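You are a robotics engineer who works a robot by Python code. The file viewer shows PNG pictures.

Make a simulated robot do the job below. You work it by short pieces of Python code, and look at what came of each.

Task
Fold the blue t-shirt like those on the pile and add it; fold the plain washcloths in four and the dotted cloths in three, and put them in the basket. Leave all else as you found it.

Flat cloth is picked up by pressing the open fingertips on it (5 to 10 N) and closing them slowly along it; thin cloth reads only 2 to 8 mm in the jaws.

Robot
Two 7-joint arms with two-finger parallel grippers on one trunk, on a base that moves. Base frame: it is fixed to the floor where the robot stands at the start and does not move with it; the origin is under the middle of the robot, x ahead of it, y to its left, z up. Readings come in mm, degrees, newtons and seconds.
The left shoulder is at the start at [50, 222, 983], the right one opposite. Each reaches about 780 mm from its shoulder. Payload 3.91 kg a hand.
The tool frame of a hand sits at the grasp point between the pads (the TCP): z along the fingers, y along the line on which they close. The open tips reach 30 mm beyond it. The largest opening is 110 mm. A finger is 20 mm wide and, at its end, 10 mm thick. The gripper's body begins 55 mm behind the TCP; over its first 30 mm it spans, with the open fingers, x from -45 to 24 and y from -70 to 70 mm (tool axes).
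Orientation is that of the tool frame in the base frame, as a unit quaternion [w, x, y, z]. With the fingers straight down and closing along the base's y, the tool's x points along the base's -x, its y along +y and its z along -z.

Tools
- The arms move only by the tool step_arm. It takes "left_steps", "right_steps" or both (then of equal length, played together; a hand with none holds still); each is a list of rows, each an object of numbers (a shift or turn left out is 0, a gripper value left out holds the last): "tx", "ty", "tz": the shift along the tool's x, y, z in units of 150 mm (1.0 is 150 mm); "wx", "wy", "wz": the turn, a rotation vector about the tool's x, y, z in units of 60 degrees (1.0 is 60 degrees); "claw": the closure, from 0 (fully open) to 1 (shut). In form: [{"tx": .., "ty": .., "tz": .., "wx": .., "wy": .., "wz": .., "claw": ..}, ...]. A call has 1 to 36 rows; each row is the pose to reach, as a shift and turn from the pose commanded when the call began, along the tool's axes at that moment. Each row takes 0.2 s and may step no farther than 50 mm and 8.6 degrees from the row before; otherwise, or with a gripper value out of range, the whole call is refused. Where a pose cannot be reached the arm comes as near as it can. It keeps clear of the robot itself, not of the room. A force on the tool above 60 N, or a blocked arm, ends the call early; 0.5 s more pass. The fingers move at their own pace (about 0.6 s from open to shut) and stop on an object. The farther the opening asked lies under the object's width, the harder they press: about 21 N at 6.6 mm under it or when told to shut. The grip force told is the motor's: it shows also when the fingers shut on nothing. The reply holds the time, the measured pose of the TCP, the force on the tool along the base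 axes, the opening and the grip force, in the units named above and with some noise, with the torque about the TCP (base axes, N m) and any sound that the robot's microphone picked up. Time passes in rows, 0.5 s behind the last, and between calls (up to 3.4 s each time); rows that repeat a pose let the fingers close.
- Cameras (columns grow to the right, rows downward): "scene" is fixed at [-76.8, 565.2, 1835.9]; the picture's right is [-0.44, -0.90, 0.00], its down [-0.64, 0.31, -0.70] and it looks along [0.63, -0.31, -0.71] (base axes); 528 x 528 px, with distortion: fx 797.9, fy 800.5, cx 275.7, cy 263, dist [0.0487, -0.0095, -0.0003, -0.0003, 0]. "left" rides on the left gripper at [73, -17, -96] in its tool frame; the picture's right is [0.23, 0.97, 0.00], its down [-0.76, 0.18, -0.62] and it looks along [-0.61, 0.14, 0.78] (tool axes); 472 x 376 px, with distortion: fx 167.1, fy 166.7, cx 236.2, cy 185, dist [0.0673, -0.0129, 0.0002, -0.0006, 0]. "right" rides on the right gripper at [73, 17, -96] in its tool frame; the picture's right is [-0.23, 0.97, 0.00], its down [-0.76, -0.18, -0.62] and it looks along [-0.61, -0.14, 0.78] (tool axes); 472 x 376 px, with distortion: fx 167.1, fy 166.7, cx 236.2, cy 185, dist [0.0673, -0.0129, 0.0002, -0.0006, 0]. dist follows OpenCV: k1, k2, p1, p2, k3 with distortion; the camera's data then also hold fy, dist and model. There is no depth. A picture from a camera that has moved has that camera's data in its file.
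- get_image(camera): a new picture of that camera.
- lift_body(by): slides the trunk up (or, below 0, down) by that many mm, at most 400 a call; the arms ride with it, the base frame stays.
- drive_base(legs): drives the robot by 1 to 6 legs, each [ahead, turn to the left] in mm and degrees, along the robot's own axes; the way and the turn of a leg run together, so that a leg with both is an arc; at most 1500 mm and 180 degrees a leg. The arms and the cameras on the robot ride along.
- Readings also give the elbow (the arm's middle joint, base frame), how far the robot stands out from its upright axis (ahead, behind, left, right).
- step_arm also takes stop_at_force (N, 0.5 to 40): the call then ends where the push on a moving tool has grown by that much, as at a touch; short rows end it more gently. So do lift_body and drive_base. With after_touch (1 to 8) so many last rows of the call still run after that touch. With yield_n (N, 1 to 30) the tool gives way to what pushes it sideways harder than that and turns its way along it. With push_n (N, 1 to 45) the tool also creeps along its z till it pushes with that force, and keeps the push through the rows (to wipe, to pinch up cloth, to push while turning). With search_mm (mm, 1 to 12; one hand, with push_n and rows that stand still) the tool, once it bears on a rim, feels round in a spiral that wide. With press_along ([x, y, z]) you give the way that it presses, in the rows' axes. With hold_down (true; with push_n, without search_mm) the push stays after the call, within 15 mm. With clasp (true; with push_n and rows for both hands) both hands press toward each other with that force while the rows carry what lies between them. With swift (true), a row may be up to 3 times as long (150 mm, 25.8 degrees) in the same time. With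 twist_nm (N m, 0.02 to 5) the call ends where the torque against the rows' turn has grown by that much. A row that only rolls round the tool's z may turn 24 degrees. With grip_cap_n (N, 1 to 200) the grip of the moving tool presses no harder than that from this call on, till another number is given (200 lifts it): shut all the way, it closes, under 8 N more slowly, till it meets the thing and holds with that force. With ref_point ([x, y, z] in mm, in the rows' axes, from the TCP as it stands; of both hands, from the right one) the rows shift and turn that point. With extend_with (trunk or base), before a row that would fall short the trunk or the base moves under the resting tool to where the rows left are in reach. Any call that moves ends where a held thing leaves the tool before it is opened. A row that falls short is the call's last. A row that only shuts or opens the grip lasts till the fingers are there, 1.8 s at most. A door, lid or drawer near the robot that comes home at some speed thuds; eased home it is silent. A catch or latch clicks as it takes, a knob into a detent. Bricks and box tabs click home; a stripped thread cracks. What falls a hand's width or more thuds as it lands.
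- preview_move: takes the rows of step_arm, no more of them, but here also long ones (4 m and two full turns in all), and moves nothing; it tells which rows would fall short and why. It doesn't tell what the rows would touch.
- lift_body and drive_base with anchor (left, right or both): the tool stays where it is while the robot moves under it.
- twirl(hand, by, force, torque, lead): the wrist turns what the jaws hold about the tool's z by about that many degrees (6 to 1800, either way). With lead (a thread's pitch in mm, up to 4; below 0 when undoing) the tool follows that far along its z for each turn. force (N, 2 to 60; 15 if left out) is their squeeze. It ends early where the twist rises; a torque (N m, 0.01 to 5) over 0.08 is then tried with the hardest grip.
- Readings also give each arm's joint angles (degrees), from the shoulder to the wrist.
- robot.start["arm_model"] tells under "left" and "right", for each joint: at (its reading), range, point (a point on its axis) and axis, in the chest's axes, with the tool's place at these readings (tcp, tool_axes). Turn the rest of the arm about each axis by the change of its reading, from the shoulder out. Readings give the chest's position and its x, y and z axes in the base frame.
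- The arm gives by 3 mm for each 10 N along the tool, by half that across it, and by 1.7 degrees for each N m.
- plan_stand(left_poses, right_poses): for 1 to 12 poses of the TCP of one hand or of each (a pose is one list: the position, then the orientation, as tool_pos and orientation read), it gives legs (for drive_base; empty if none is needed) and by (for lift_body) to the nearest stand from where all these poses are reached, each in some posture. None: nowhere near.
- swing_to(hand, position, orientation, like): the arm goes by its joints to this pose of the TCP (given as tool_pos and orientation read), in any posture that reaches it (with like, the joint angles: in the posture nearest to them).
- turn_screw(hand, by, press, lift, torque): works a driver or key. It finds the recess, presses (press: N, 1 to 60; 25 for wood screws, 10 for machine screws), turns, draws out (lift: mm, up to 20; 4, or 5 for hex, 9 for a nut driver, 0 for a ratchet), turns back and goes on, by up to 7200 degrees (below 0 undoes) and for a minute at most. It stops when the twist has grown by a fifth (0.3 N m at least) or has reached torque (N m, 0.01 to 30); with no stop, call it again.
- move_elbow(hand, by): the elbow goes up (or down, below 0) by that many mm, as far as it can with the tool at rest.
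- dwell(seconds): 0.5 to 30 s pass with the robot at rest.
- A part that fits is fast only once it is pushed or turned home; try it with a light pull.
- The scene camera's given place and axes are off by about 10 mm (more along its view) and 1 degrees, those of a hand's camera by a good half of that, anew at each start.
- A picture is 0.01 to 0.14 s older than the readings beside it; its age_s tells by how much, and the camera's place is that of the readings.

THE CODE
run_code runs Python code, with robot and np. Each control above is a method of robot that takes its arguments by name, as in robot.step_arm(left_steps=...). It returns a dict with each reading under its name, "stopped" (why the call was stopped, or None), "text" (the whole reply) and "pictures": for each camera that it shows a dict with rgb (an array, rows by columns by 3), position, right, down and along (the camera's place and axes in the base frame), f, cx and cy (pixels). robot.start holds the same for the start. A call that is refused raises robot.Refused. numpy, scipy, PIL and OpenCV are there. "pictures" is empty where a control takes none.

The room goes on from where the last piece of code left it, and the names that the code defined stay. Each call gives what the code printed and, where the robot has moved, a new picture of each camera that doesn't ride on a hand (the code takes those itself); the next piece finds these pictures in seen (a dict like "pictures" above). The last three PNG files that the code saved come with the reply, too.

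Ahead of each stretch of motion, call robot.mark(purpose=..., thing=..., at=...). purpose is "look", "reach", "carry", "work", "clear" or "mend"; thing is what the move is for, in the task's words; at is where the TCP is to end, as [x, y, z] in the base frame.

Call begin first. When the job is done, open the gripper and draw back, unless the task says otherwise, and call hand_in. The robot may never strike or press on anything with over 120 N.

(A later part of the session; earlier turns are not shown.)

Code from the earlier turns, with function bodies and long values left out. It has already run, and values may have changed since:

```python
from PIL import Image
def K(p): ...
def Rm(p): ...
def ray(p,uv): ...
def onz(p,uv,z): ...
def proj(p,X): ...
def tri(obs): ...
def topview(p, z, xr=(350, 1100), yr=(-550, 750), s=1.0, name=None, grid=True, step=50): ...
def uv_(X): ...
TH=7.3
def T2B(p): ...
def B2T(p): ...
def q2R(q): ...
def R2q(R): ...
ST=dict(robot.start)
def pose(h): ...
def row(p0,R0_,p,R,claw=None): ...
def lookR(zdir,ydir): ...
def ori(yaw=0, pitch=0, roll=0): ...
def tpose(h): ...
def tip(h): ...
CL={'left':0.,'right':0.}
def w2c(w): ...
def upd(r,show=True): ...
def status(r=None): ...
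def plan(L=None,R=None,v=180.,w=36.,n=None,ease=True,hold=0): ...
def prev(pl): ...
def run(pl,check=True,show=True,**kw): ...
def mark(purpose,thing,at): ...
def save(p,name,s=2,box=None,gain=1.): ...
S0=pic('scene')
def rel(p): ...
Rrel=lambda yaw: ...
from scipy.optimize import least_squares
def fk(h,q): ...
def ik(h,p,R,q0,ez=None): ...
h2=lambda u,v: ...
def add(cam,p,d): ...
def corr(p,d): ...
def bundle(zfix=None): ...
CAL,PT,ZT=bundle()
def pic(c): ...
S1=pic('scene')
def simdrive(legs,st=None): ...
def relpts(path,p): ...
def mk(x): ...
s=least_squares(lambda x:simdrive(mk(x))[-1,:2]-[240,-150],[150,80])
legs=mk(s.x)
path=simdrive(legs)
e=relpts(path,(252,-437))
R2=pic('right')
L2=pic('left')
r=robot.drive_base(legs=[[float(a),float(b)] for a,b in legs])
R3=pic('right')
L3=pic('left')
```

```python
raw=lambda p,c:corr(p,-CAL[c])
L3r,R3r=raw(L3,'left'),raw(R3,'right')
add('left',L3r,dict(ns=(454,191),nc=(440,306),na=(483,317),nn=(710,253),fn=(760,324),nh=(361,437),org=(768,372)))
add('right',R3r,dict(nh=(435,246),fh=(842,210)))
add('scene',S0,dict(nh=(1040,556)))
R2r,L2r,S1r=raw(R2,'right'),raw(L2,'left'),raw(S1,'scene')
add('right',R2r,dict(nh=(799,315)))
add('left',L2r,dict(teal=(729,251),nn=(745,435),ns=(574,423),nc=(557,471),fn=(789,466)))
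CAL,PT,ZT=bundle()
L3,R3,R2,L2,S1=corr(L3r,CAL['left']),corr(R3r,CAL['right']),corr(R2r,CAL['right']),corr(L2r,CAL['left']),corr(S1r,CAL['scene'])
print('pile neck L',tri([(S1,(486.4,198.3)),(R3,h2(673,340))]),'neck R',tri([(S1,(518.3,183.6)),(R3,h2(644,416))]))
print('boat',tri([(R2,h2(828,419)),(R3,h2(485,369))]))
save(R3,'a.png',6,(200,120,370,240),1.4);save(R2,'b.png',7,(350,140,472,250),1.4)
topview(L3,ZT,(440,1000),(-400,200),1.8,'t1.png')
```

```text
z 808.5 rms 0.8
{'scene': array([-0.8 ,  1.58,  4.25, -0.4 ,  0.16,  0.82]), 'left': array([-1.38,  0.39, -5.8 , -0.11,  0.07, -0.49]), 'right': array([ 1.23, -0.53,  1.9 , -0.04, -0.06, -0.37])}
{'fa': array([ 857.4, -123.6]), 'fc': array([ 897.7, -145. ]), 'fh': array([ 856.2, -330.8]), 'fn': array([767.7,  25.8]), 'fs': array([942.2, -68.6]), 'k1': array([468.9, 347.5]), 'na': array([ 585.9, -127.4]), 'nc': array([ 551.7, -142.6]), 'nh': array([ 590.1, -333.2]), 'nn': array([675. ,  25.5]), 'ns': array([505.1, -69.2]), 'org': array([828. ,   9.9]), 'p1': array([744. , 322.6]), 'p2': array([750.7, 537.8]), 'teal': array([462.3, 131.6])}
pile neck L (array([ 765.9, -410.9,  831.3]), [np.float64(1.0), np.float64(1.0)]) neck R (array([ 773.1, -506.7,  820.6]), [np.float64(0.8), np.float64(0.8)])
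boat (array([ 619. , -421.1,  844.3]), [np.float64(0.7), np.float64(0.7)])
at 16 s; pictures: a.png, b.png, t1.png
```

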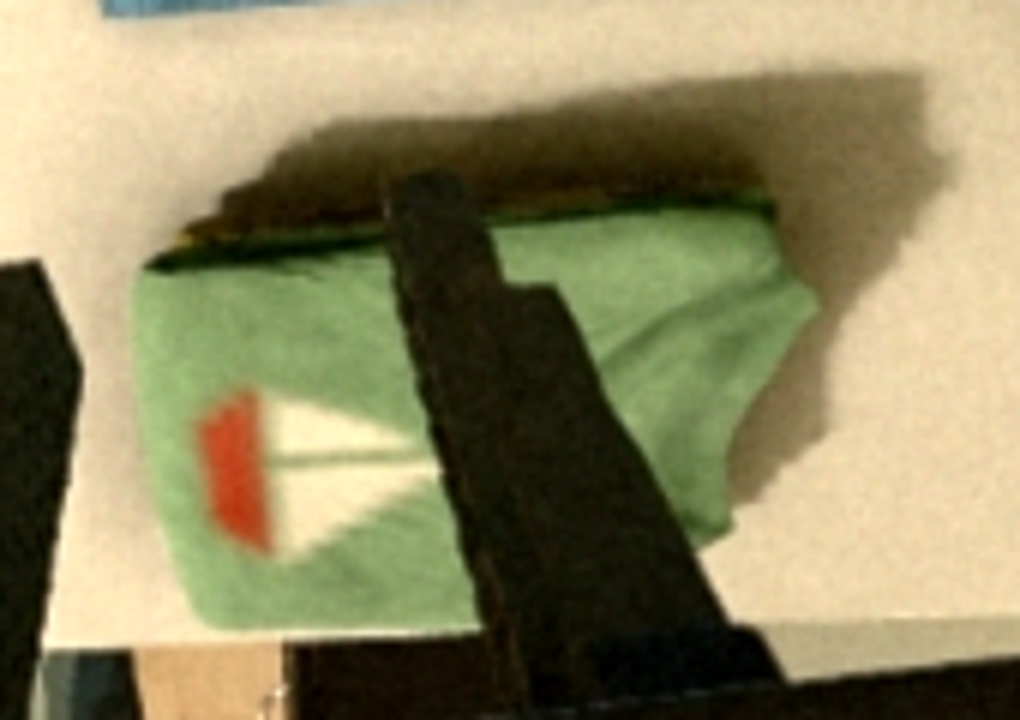

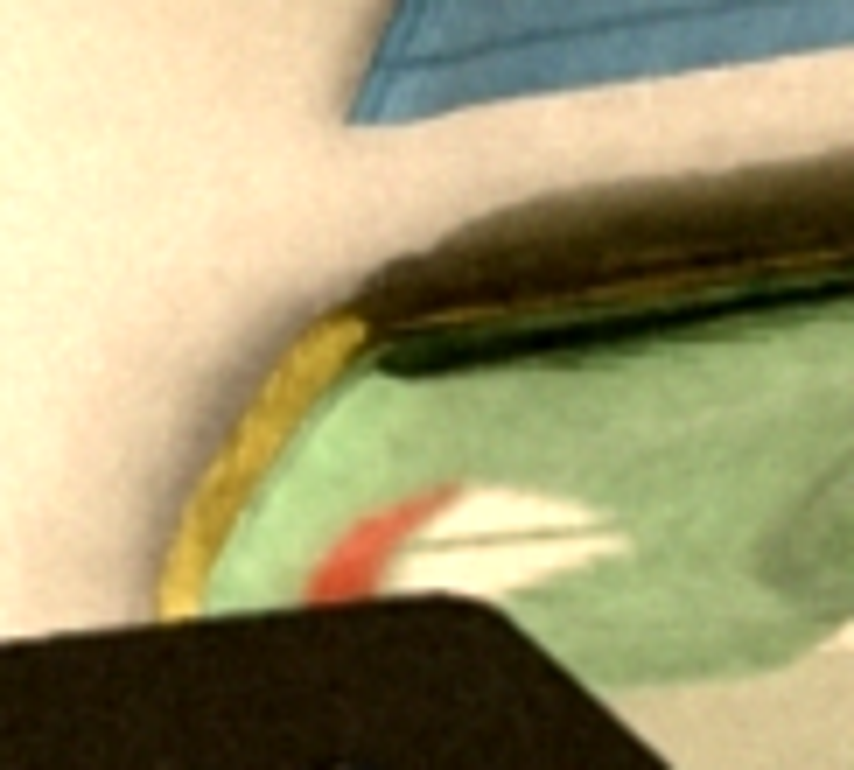

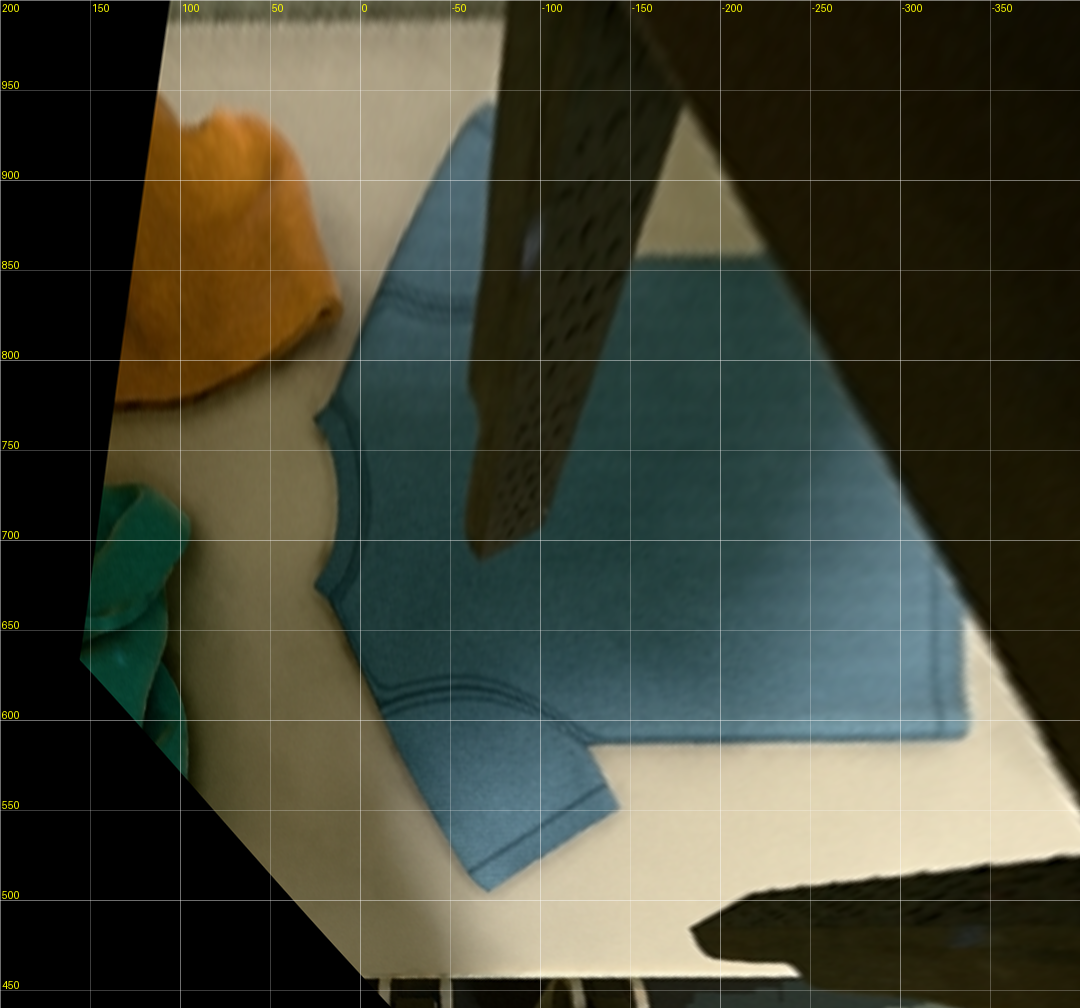

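```python
CL['left']=0.
mark('reach','blue t-shirt',[546,-95,855])
run(plan(L=[([546.2,-94.7,825],ori(-57.6),28)],R=[([610.5,-317,825],ori(-90),28)],v=130))
def look(z=808,uw=(440,900),vw=(-450,150),s=1.6,raw_=True):
    global Lp,Rp,Sp
    Lp,Rp,Sp=pic('left'),pic('right'),pic('scene')
    a=np.hstack([Lp['rgb'],Rp['rgb']]); Image.fromarray(a).resize((1888,752),Image.BICUBIC).save('hands.png')
    a=np.hstack([np.array(topview(p,z,uw,vw,s)) for p in (Lp,Rp)]); Image.fromarray(a).save('tops.png')
look()
```

```text
left tip [546.6 -94.4 825.1] z [ 0.01  0.   -1.  ] y [0.84 0.54 0.01] F [1.6, 1.0, 0.9] w 27.9 g 0.1 elb [ 549.  194. 1038.] q [69.3, 28.7, -88.6, 123.7, 69.9, -92.9, 36.9]
right tip [ 610.1 -317.3  824.7] z [ 0.   -0.01 -1.  ] y [1. 0. 0.] F [1.0, 1.4, 0.2] w 29.5 g 0.0 elb [ 515. -575. 1131.] q [91.4, 45.6, -109.8, 118.8, -98.6, 73.4, -16.0]
t 17.2 base [ 245. -153.] -0.3 chest [ 245. -152. 1133.]
{"left joints allow a turn about the tool's z of": [210.0, -140.0], "right joints allow a turn about the tool's z of": [190.0, -150.0]}
at 17 s; pictures: scene, hands.png, tops.png
```

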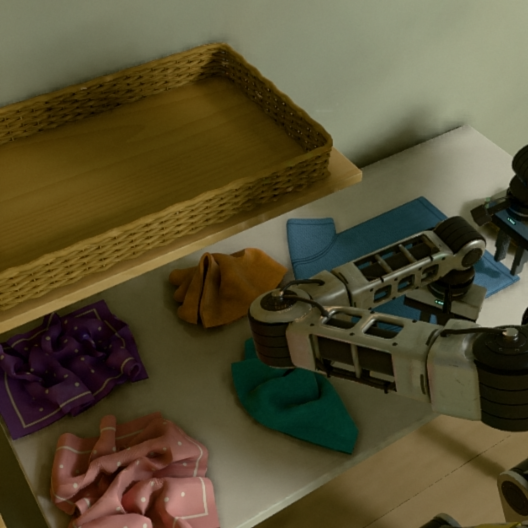

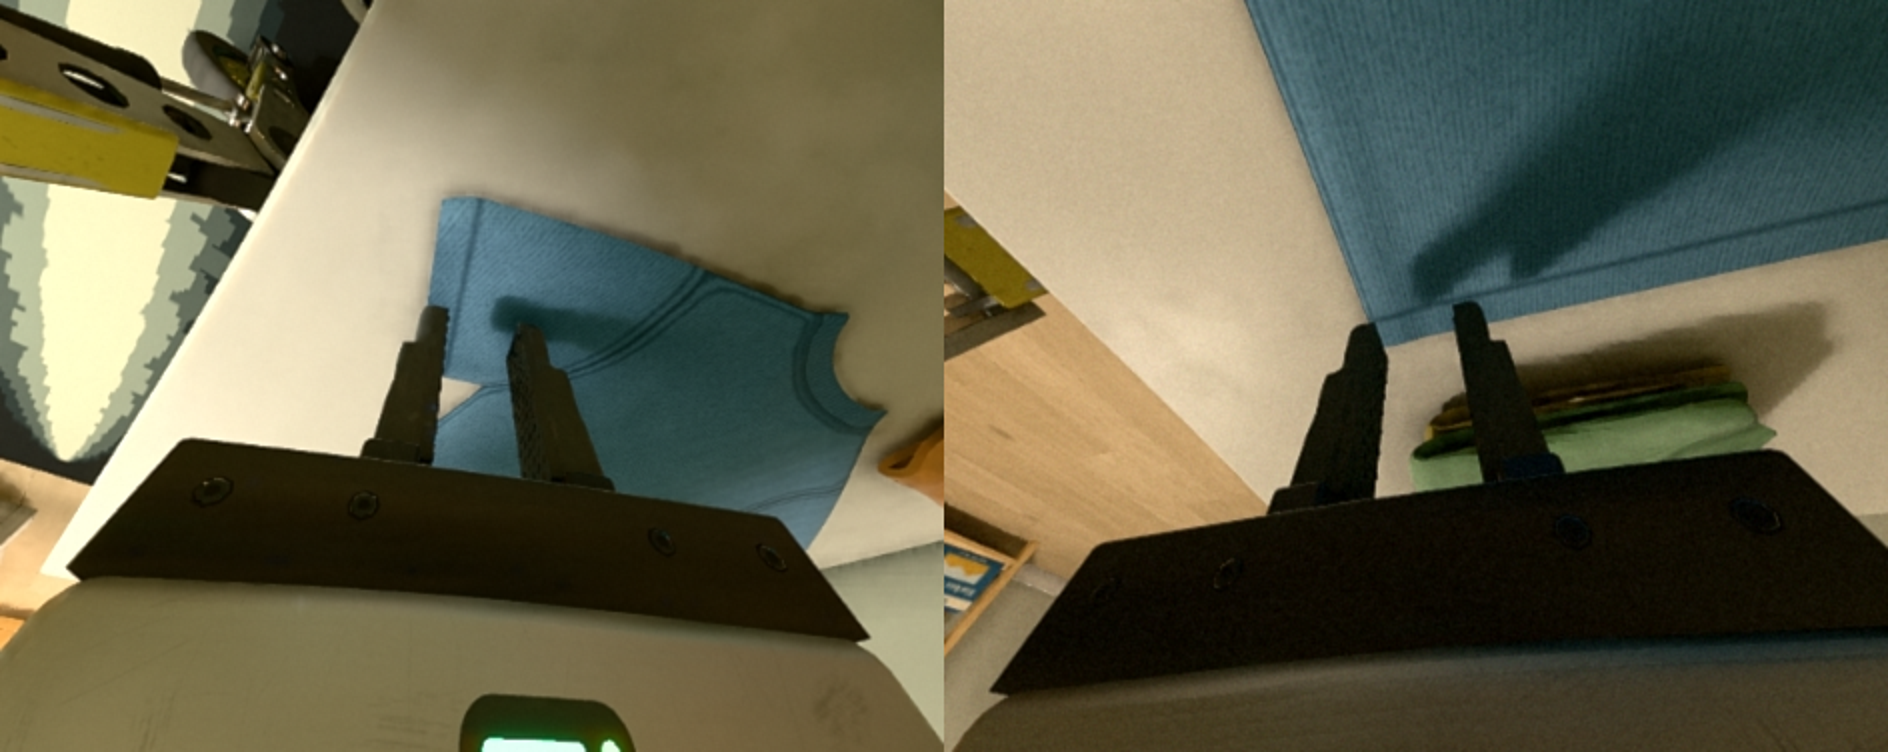

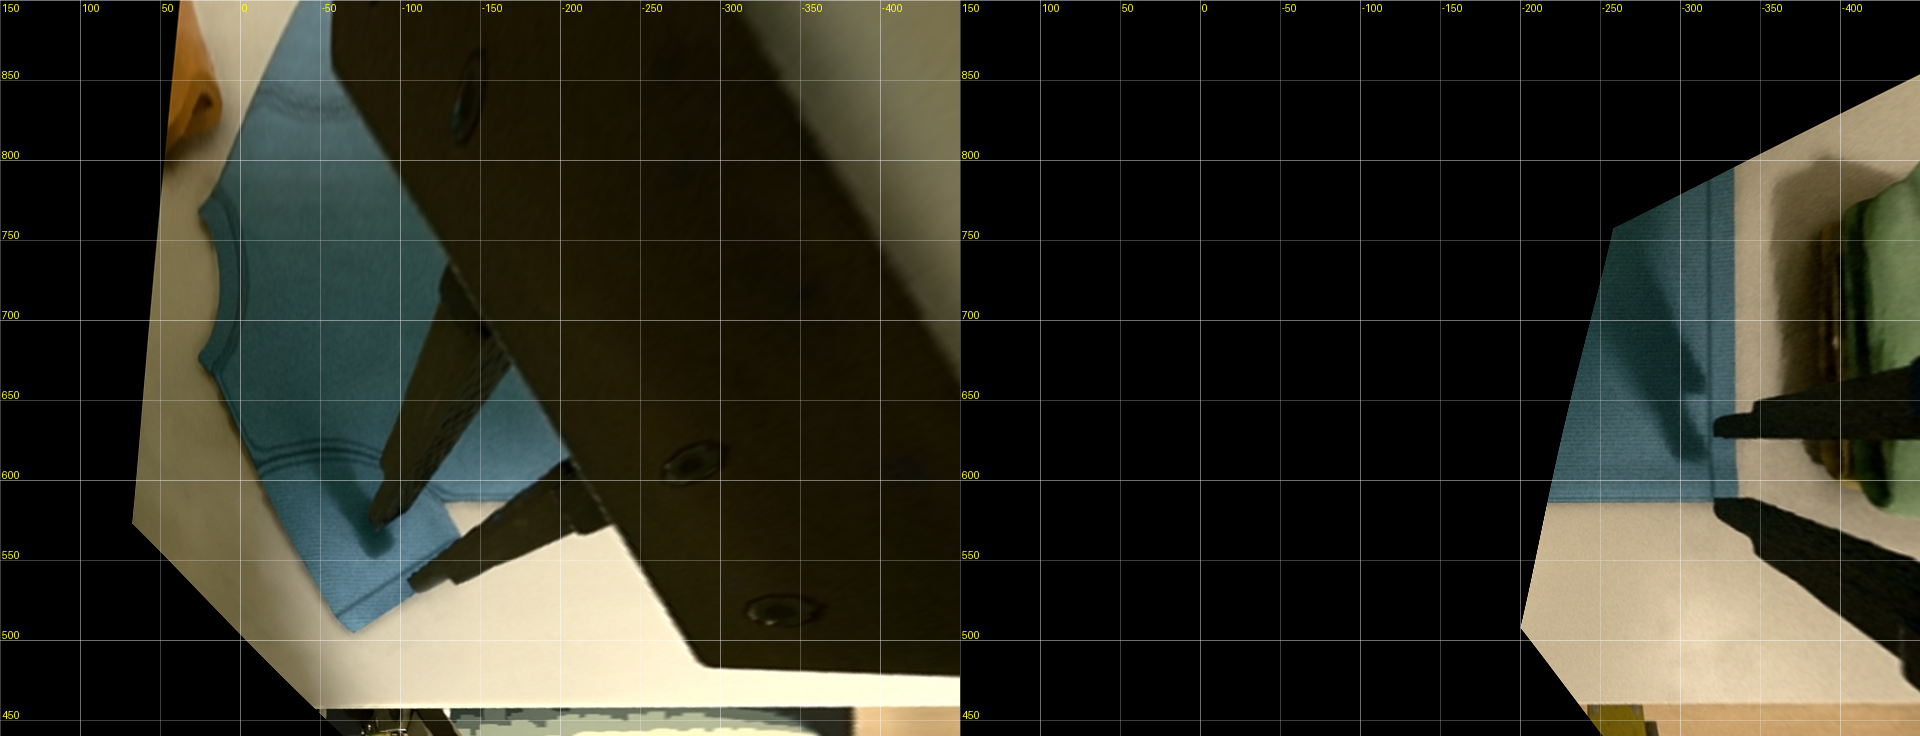

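```python
mark('reach','blue t-shirt',[546,-95,838])
run(plan(L=[([546.2,-94.7,811],ori(-57.6),28)],R=[([610.5,-318,811],ori(-90),28)],v=60),show=False)
z0=dict(tx=0,ty=0,tz=0)
r=robot.step_arm(left_steps=[dict(z0,claw=CL['left'])]*4,right_steps=[dict(z0,claw=CL['right'])]*4,push_n=7); upd(r); print(r['text'])
look()
```

```text
left tip [546.  -95.1 806.2] z [-0.01 -0.   -1.  ] y [ 0.84  0.54 -0.01] F [0.6, 1.4, 1.6] w 27.9 g 0.0 elb [ 546.  194. 1028.] q [67.3, 28.6, -90.2, 122.0, 67.6, -91.0, 35.8]
right tip [ 611.  -317.6  802.3] z [-0. -0. -1.] y [ 1.   -0.01 -0.  ] F [-1.8, -0.2, 5.1] w 28.5 g 0.1 elb [ 517. -572. 1120.] q [88.5, 44.9, -110.9, 116.9, -101.4, 71.1, -15.7]
t 19.8 base [ 245. -153.] -0.3 chest [ 245. -152. 1133.]
{"left joints allow a turn about the tool's z of": [210.0, -150.0], "right joints allow a turn about the tool's z of": [190.0, -150.0]}
t: 19.8
left_tool_pos: [553.8, -24.9, 836.2]
left_orientation: [-0.002, 0.425, 0.905, -0.002]
left_wrist_force: [0.6, 1.4, 1.6]
left_mean force: [0.41, 1.32, 1.25]
left_moment: [-0.2, 0.1, -0.04]
left_grip_width: 27.9
left_gripper_force: 0.0
left_joint angles: [67.3, 28.6, -90.2, 122.0, 67.6, -91.0, 35.8]
left_elbow: [517.0, 262.0, 1028.0]
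right_tool_pos: [646.4, -237.3, 832.3]
right_orientation: [0.001, 0.663, 0.748, -0.001]
right_wrist_force: [-1.8, -0.2, 5.1]
right_mean force: [-1.38, 0.67, 1.89]
right_moment: [-0.21, -0.42, 0.19]
right_grip_width: 28.5
right_gripper_force: 0.1
right_joint angles: [88.5, 44.9, -110.9, 116.9, -101.4, 71.1, -15.7]
right_elbow: [586.0, -502.0, 1120.0]
left joints allow a turn about the tool's z of: [210.0, -150.0]
right joints allow a turn about the tool's z of: [190.0, -150.0]
trunk travel left (down, up): [-375.0, 108.0]
robot x, y, heading: [262.2, -120.2, 7.0]
stands out: [420.0, 290.0, 400.0, 490.0]
chest position: [262.0, -120.0, 1132.7]
chest axes: [[0.9923, 0.1241, 0.0004], [-0.1241, 0.9923, -0.0001], [-0.0004, 0.0, 1.0]]
at 20 s; pictures: scene, hands.png, tops.png
```

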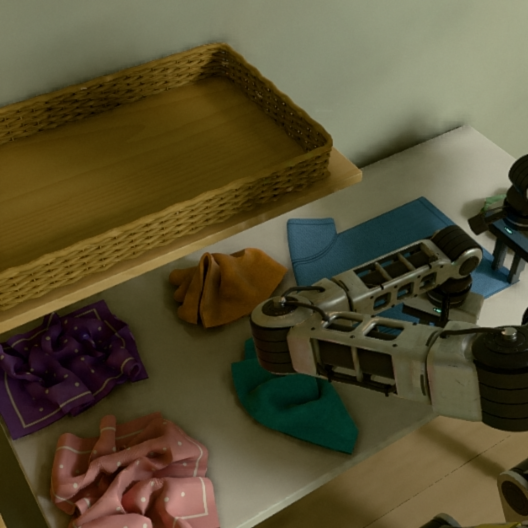

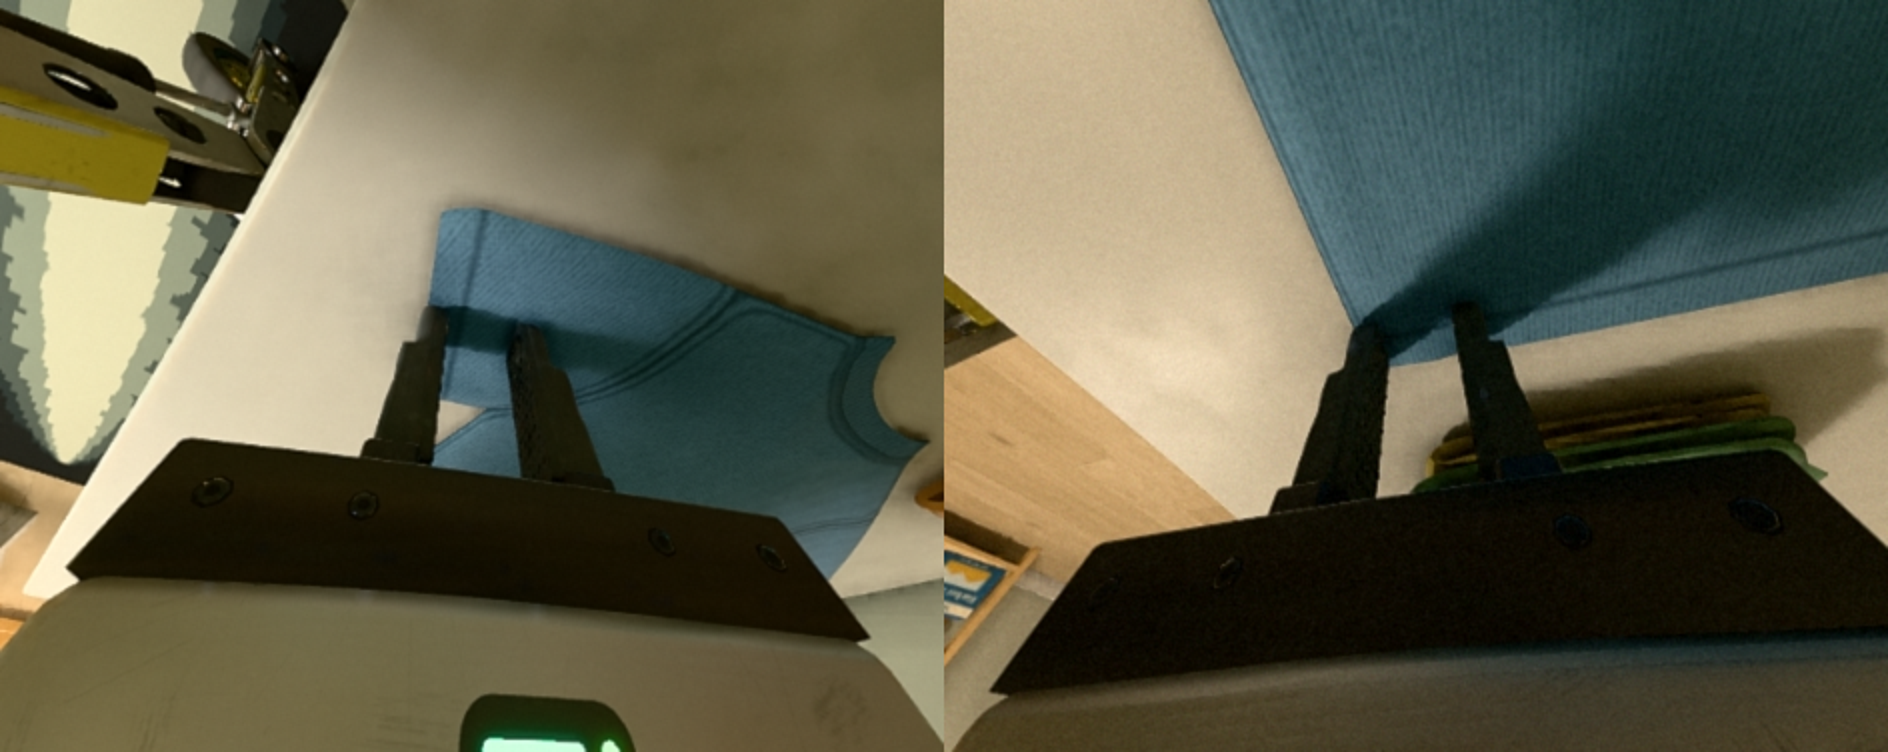

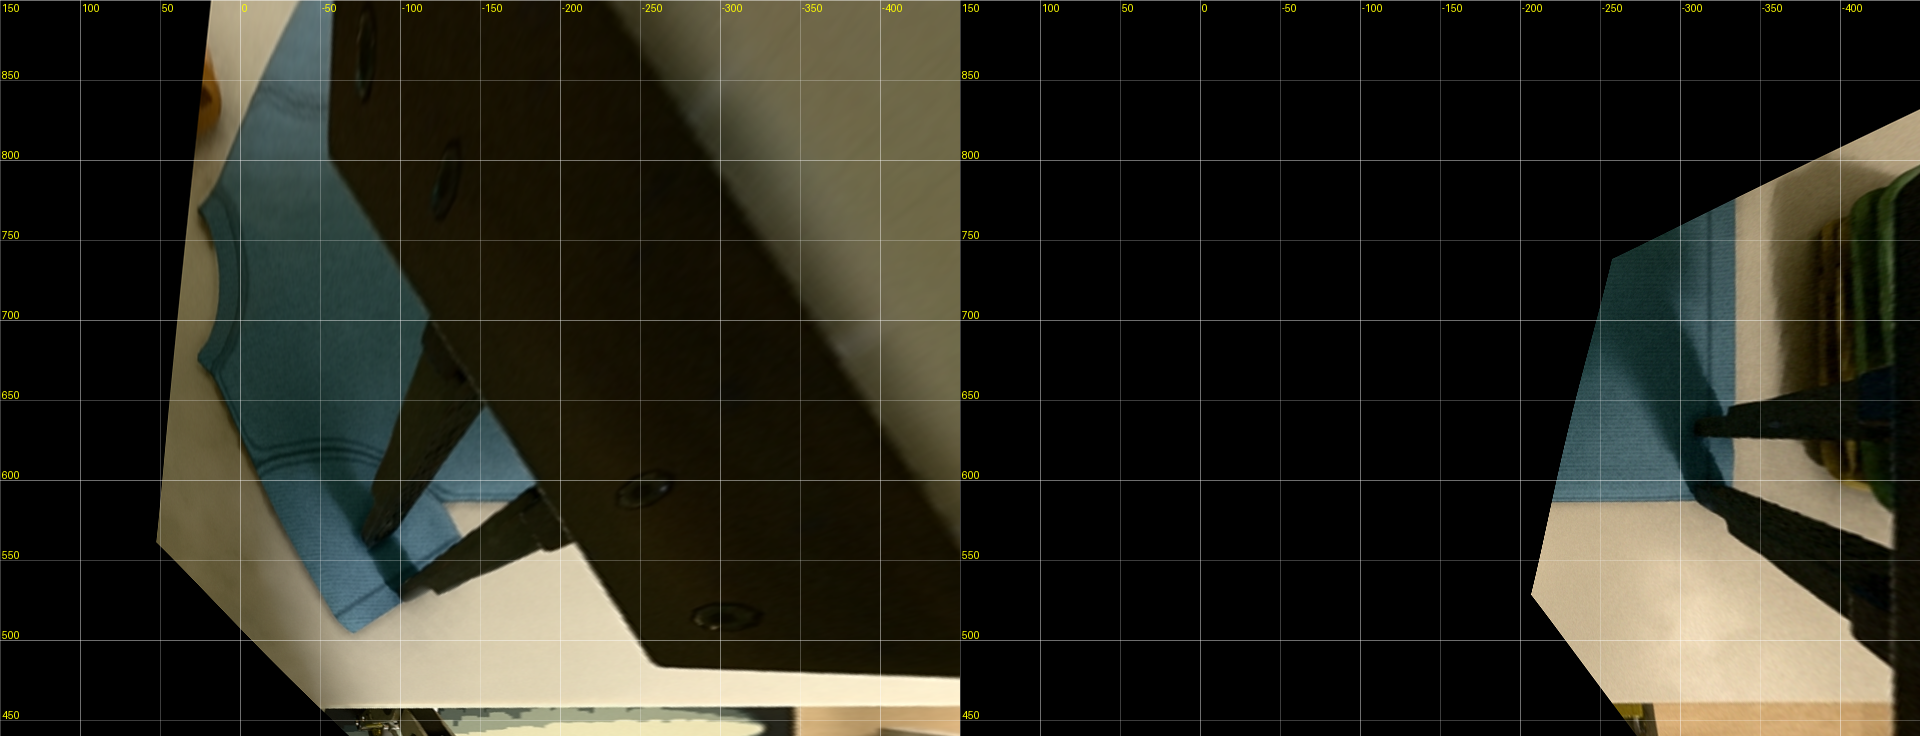

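```python
def pinch(hs,w0,push=7,pre=3,shift=None,step=4.5,show=True):
    """press and close; shift[h]=+1/-1: the finger on the tool's +y/-y side stays still"""
    pl={}
    for h in hs:
        w=w0[h] if isinstance(w0,dict) else w0
        wm=max(w0.values()) if isinstance(w0,dict) else w0
        n=int(np.floor(wm/step)); ws=np.linspace(w,0,n+1)[1:]
        if w/n<3.2: ws=np.r_[[w]*(n-int(w/step)),np.linspace(w,0,int(w/step)+1)[1:]]
        sg=(shift or {}).get(h,0)
        rows=[dict(tx=0,claw=CL[h])]*pre+[dict(ty=sg*(w-max(x,4))/2/150,claw=float(w2c(x))) for x in ws]
        rows+=[rows[-1]]; pl[h+'_steps']=rows
    r=robot.step_arm(**pl,push_n=push)
    for h in hs: CL[h]=1.
    return upd(r,show)
mark('work','blue t-shirt',[556,-88,833])
r=pinch(['left','right'],28,shift=dict(left=1,right=1)); print(r.get('left_mean force'),r.get('right_mean force'))
look()
```

```text
left tip [555.9 -88.9 802.4] z [-0. -0. -1.] y [ 0.85  0.53 -0.  ] F [0.1, -0.6, 7.1] w 3.9 g 21.4 elb [ 543.  201. 1029.] q [67.2, 30.0, -90.1, 120.8, 67.1, -90.0, 33.3]
right tip [ 622.2 -317.   802.5] z [-0.  0. -1.] y [ 1. -0. -0.] F [-2.2, -0.4, 7.0] w 3.4 g 4.5 elb [ 520. -570. 1119.] q [88.2, 44.2, -110.2, 114.2, -100.2, 71.0, -18.1]
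t 26.8 base [ 245. -153.] -0.3 chest [ 244. -152. 1133.]
{"left joints allow a turn about the tool's z of": [210.0, -150.0], "right joints allow a turn about the tool's z of": [190.0, -150.0]}
None None
at 27 s; pictures: scene, hands.png, tops.png
```

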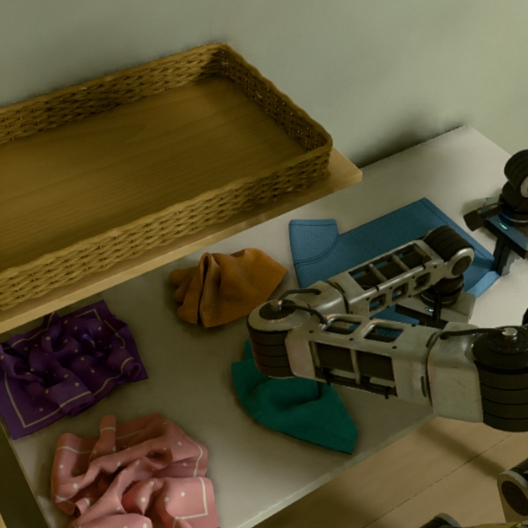

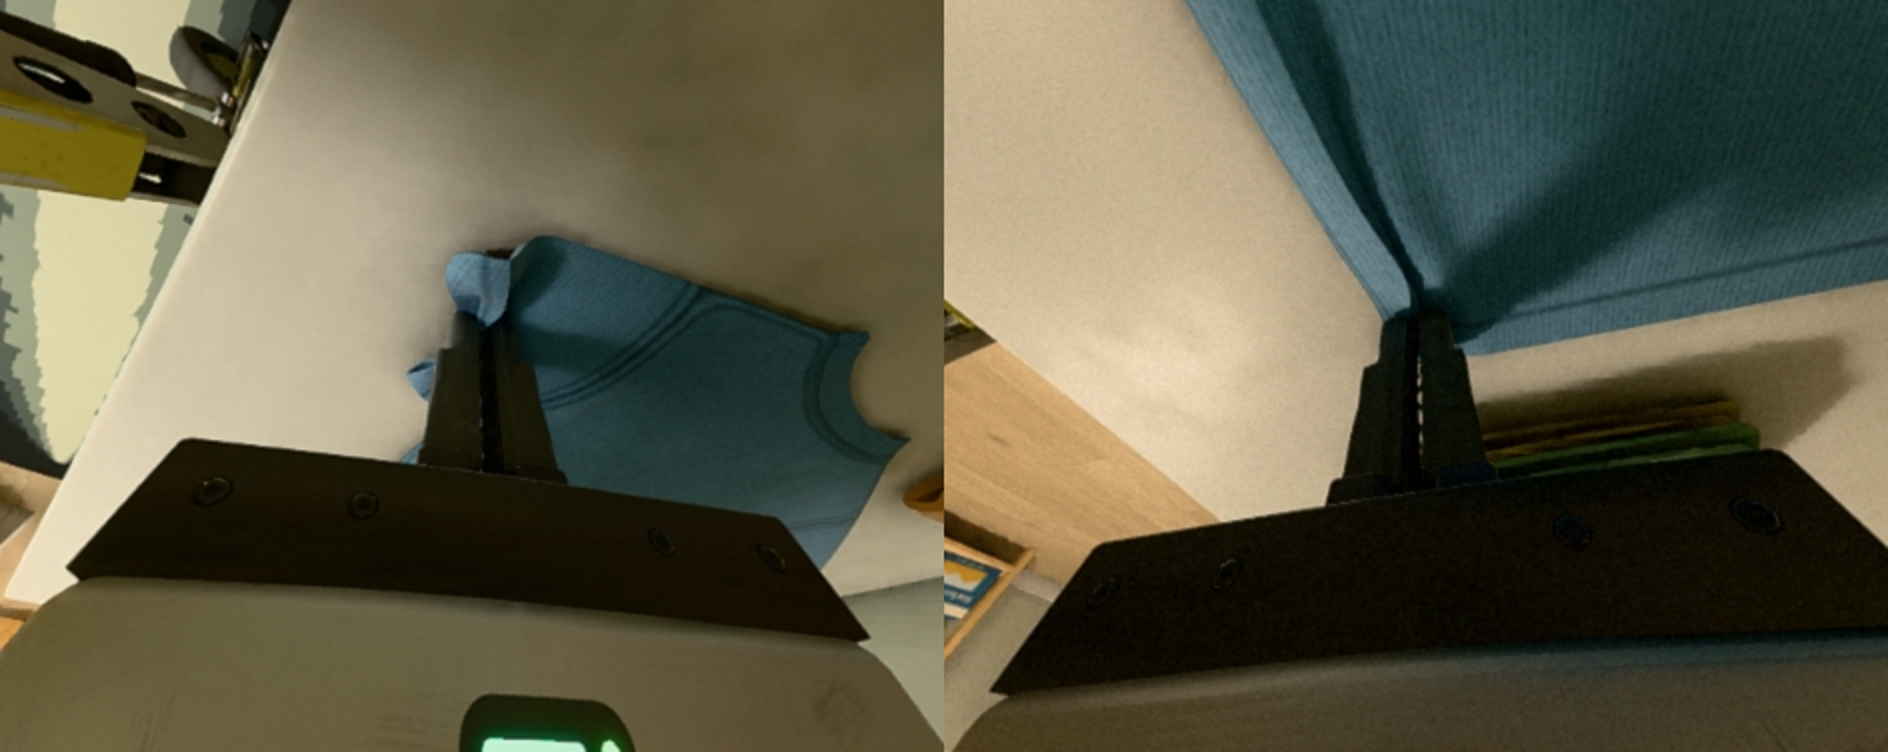

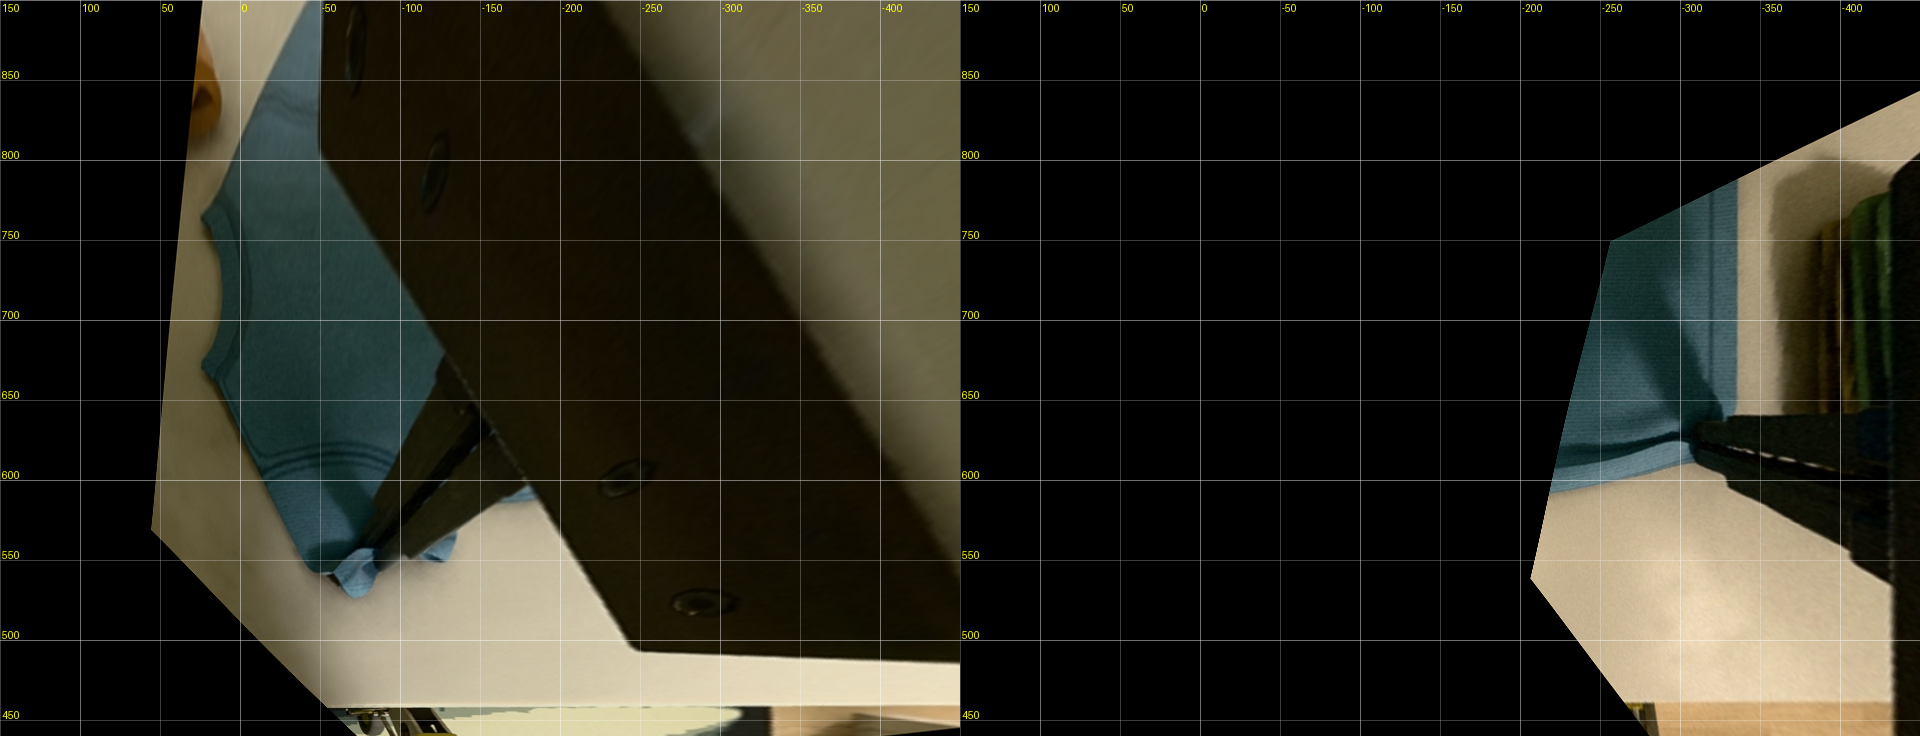

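```python
for d in [100,115,130]:
  for pit in [0,-15]:
    pl=plan(L=[([550,-89,812],None),([556-d,-89,818],ori(-62,pit))],R=[([616,-317,810],None),([622-d,-317,816],ori(-90,0))],v=100)
    print(d,pit);prev(pl)
```

```text
100 0
rows 7 | every row is in reach
100 -15
rows 7 | every row is in reach
115 0
rows 8 | every row is in reach
115 -15
rows 8 | every row is in reach
130 0
rows 8 | every row is in reach
130 -15
rows 8 | every row is in reach
at 27 s; pictures: scene
```

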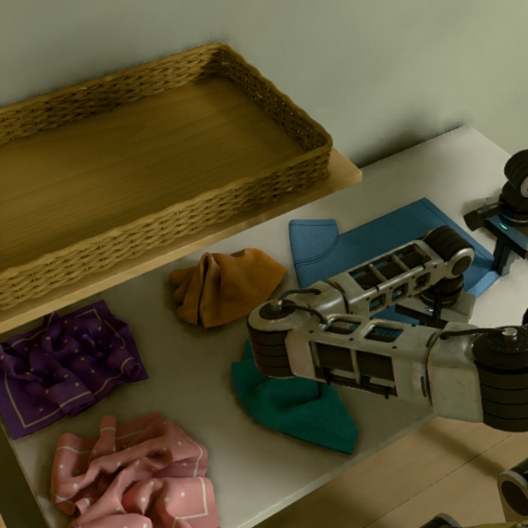

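```python
d=120
mark('work','blue t-shirt',[556-d,-89,848])
run(plan(L=[([550,-89,812],None),([556-d,-89,818],ori(-62,0))],R=[([616,-317,810],None),([622-d,-317,816],ori(-90,0))],v=100))
look(uw=(400,860))
```

```text
left tip [436.5 -88.6 815.5] z [-0.  0. -1.] y [ 0.88  0.47 -0.  ] F [1.1, 0.8, 2.2] w 3.9 g 21.3 elb [ 542.  178. 1002.] q [62.7, 25.1, -95.3, 140.9, 61.4, -98.7, 53.3]
right tip [ 502.6 -317.7  813.6] z [-0.  0. -1.] y [ 1. -0. -0.] F [1.1, 0.8, 0.9] w 3.2 g 2.8 elb [ 494. -596. 1115.] q [87.6, 51.1, -113.9, 140.2, -111.3, 74.9, 2.3]
t 28.9 base [ 245. -153.] -0.3 chest [ 245. -152. 1132.]
{"left joints allow a turn about the tool's z of": [240.0, -10.0], "right joints allow a turn about the tool's z of": [180.0, -180.0]}
at 29 s; pictures: scene, hands.png, tops.png
```

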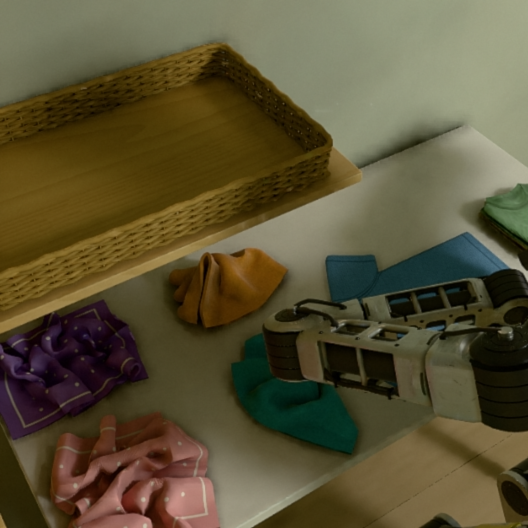

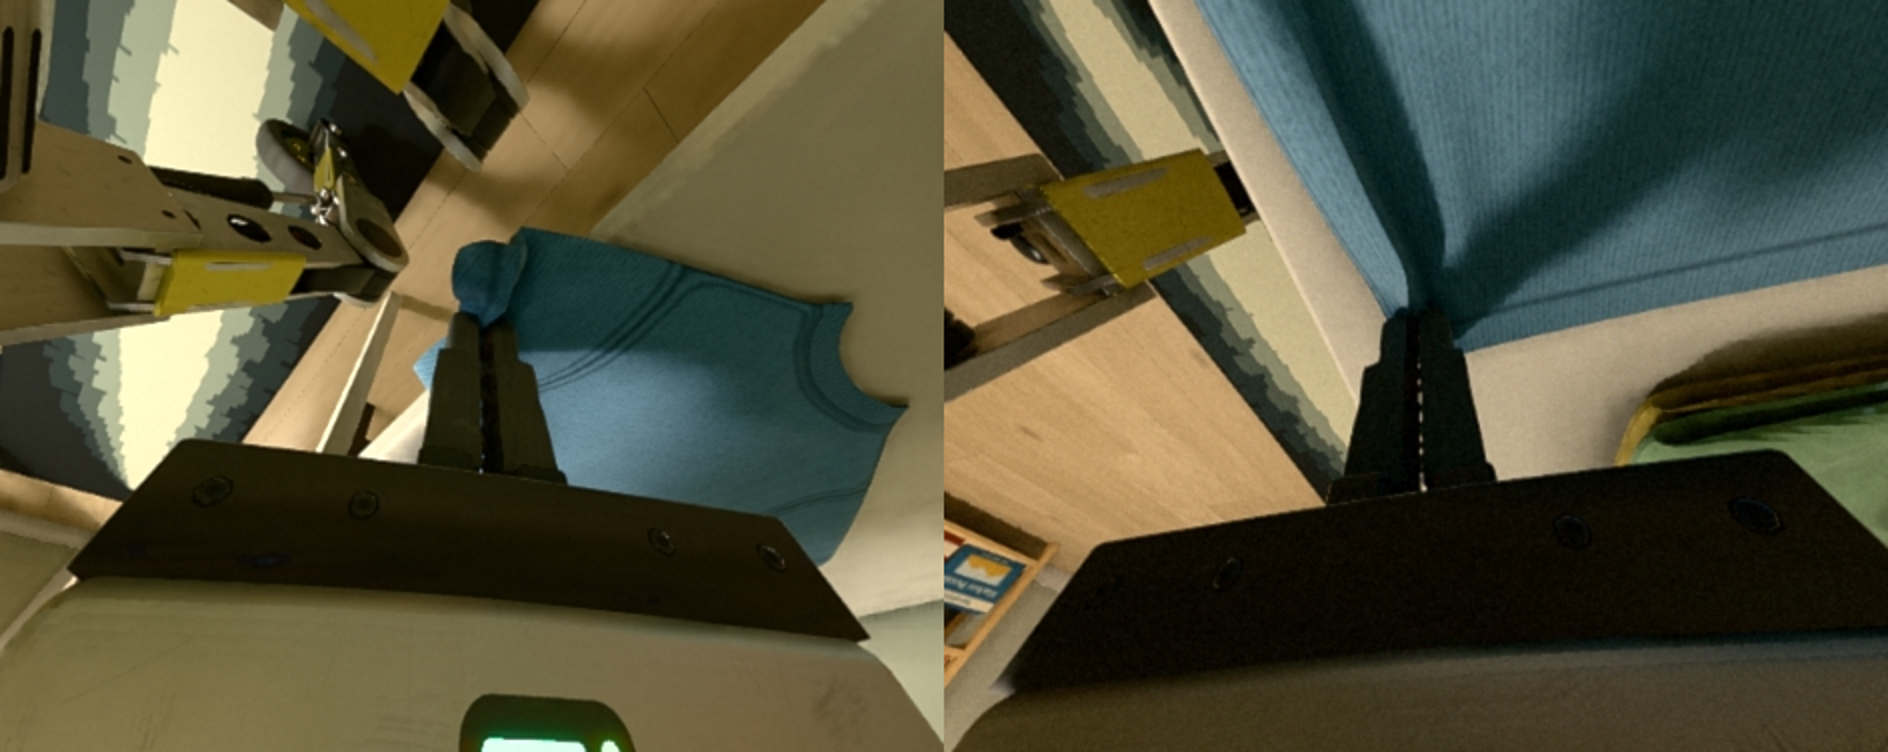

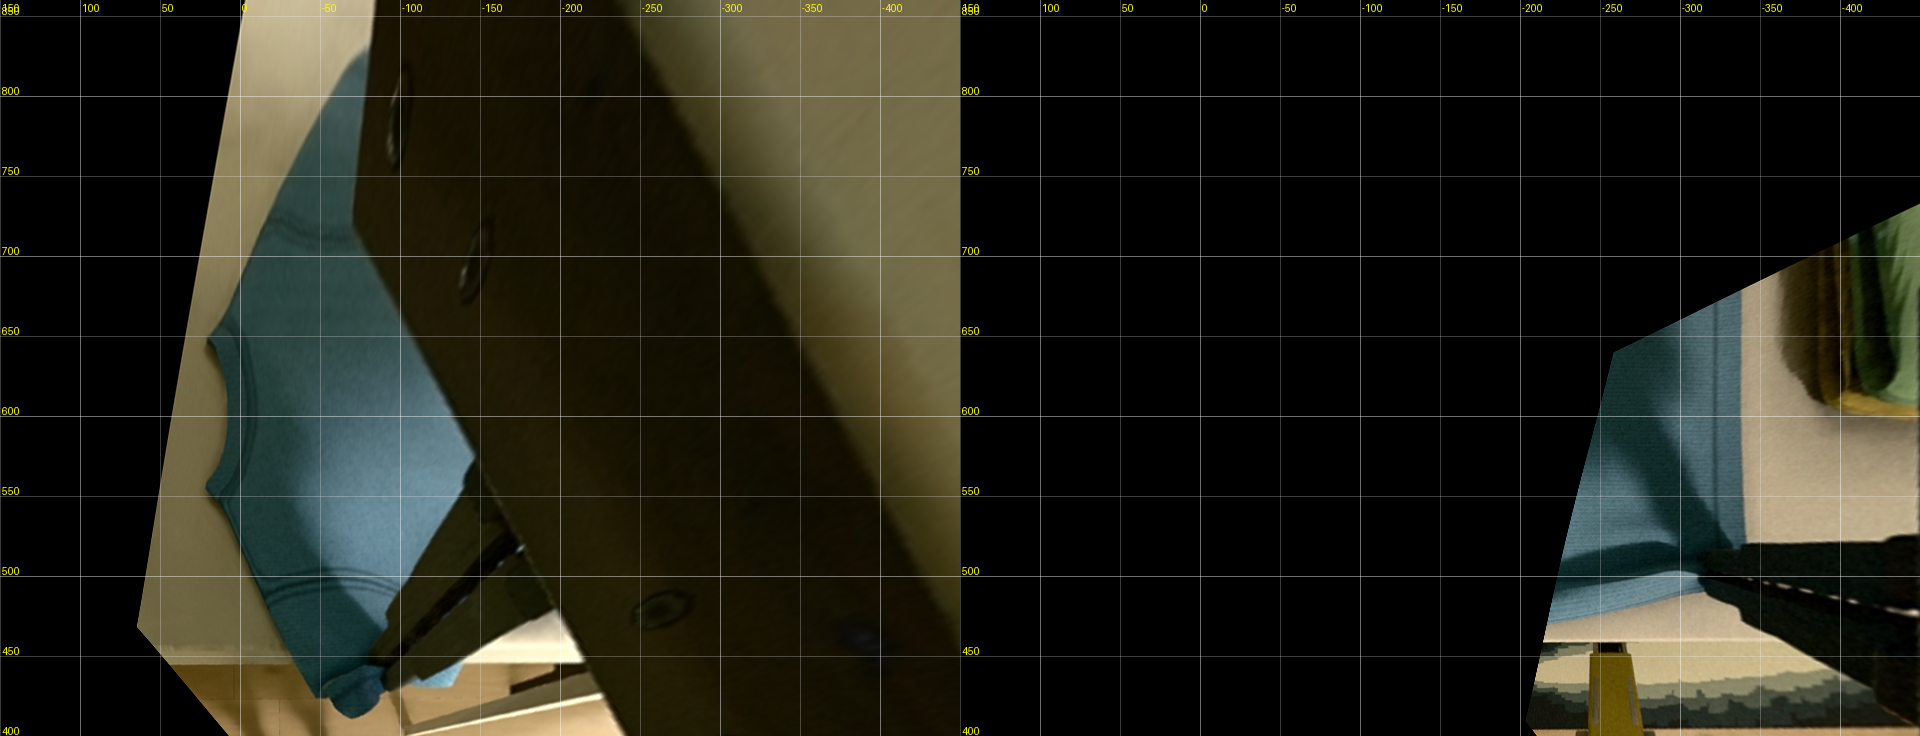

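```python
print('far hem',onz(Sp,(467,232),808).round(0),'far sleeve',onz(Sp,(326,255),808).round(0),onz(Sp,(375,254.5),808).round(0))
def arcL(uf,L,v0,v1,phis,z0,z1,hk,oris,sgn=1):
    W=[]
    for ph,o in zip(phis,oris):
        a=np.radians(ph); f=ph/180
        W.append(([uf-sgn*L*np.cos(a),v0+(v1-v0)*f,z0+(z1-z0)*f+hk*L*np.sin(a)],o))
    return W
ph=[30,60,90,120,150,180]
WL=arcL(527,90,-89,-90,ph,812,816,0.78,[ori(-62-50*p/180,-28*p/180) for p in ph])
WR=arcL(528,24,-317.5,-318,ph,813,816,0.9,[ori(-90,-42*p/180) for p in ph])
pl=plan(L=WL,R=WR,v=110); prev(pl)
```

```text
far hem [ 730. -335.  808.] far sleeve [821. -75. 808.] [ 774. -152.  808.]
rows 13 | every row is in reach
at 29 s; pictures: scene
```

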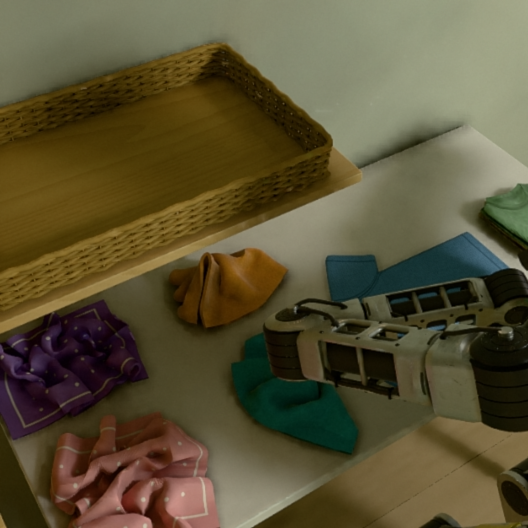

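```python
WL=arcL(526,90,-89,-90,ph,812,816,0.78,[ori(-62-50*p/180,-28*p/180) for p in ph])
WR=arcL(525,24,-317.5,-318,ph,813,816,0.9,[ori(-90,-42*p/180) for p in ph])
mark('work','blue t-shirt',[630,-90,843])
run(plan(L=WL,R=WR,v=110),check=False)
look(uw=(400,860))
```

```text
left tip [615.7 -91.2 815.7] z [-0.47  0.   -0.88] y [ 0.82 -0.38 -0.44] F [1.9, 4.1, 1.8] w 3.7 g 21.2 elb [ 564.  151. 1027.] q [68.3, 19.7, -81.5, 81.6, 94.5, -101.4, -49.2]
right tip [ 548.9 -317.7  815.5] z [-0.67 -0.   -0.75] y [ 0.75 -0.   -0.67] F [1.6, 1.1, 2.3] w 3.0 g 3.1 elb [ 544. -534. 1093.] q [82.8, 35.9, -108.8, 92.9, -62.7, 91.7, -37.3]
t 32.2 base [ 245. -153.] -0.3 chest [ 245. -152. 1131.]
{"left joints allow a turn about the tool's z of": [120.0, -220.0], "right joints allow a turn about the tool's z of": [220.0, -140.0]}
at 32 s; pictures: scene, hands.png, tops.png
```

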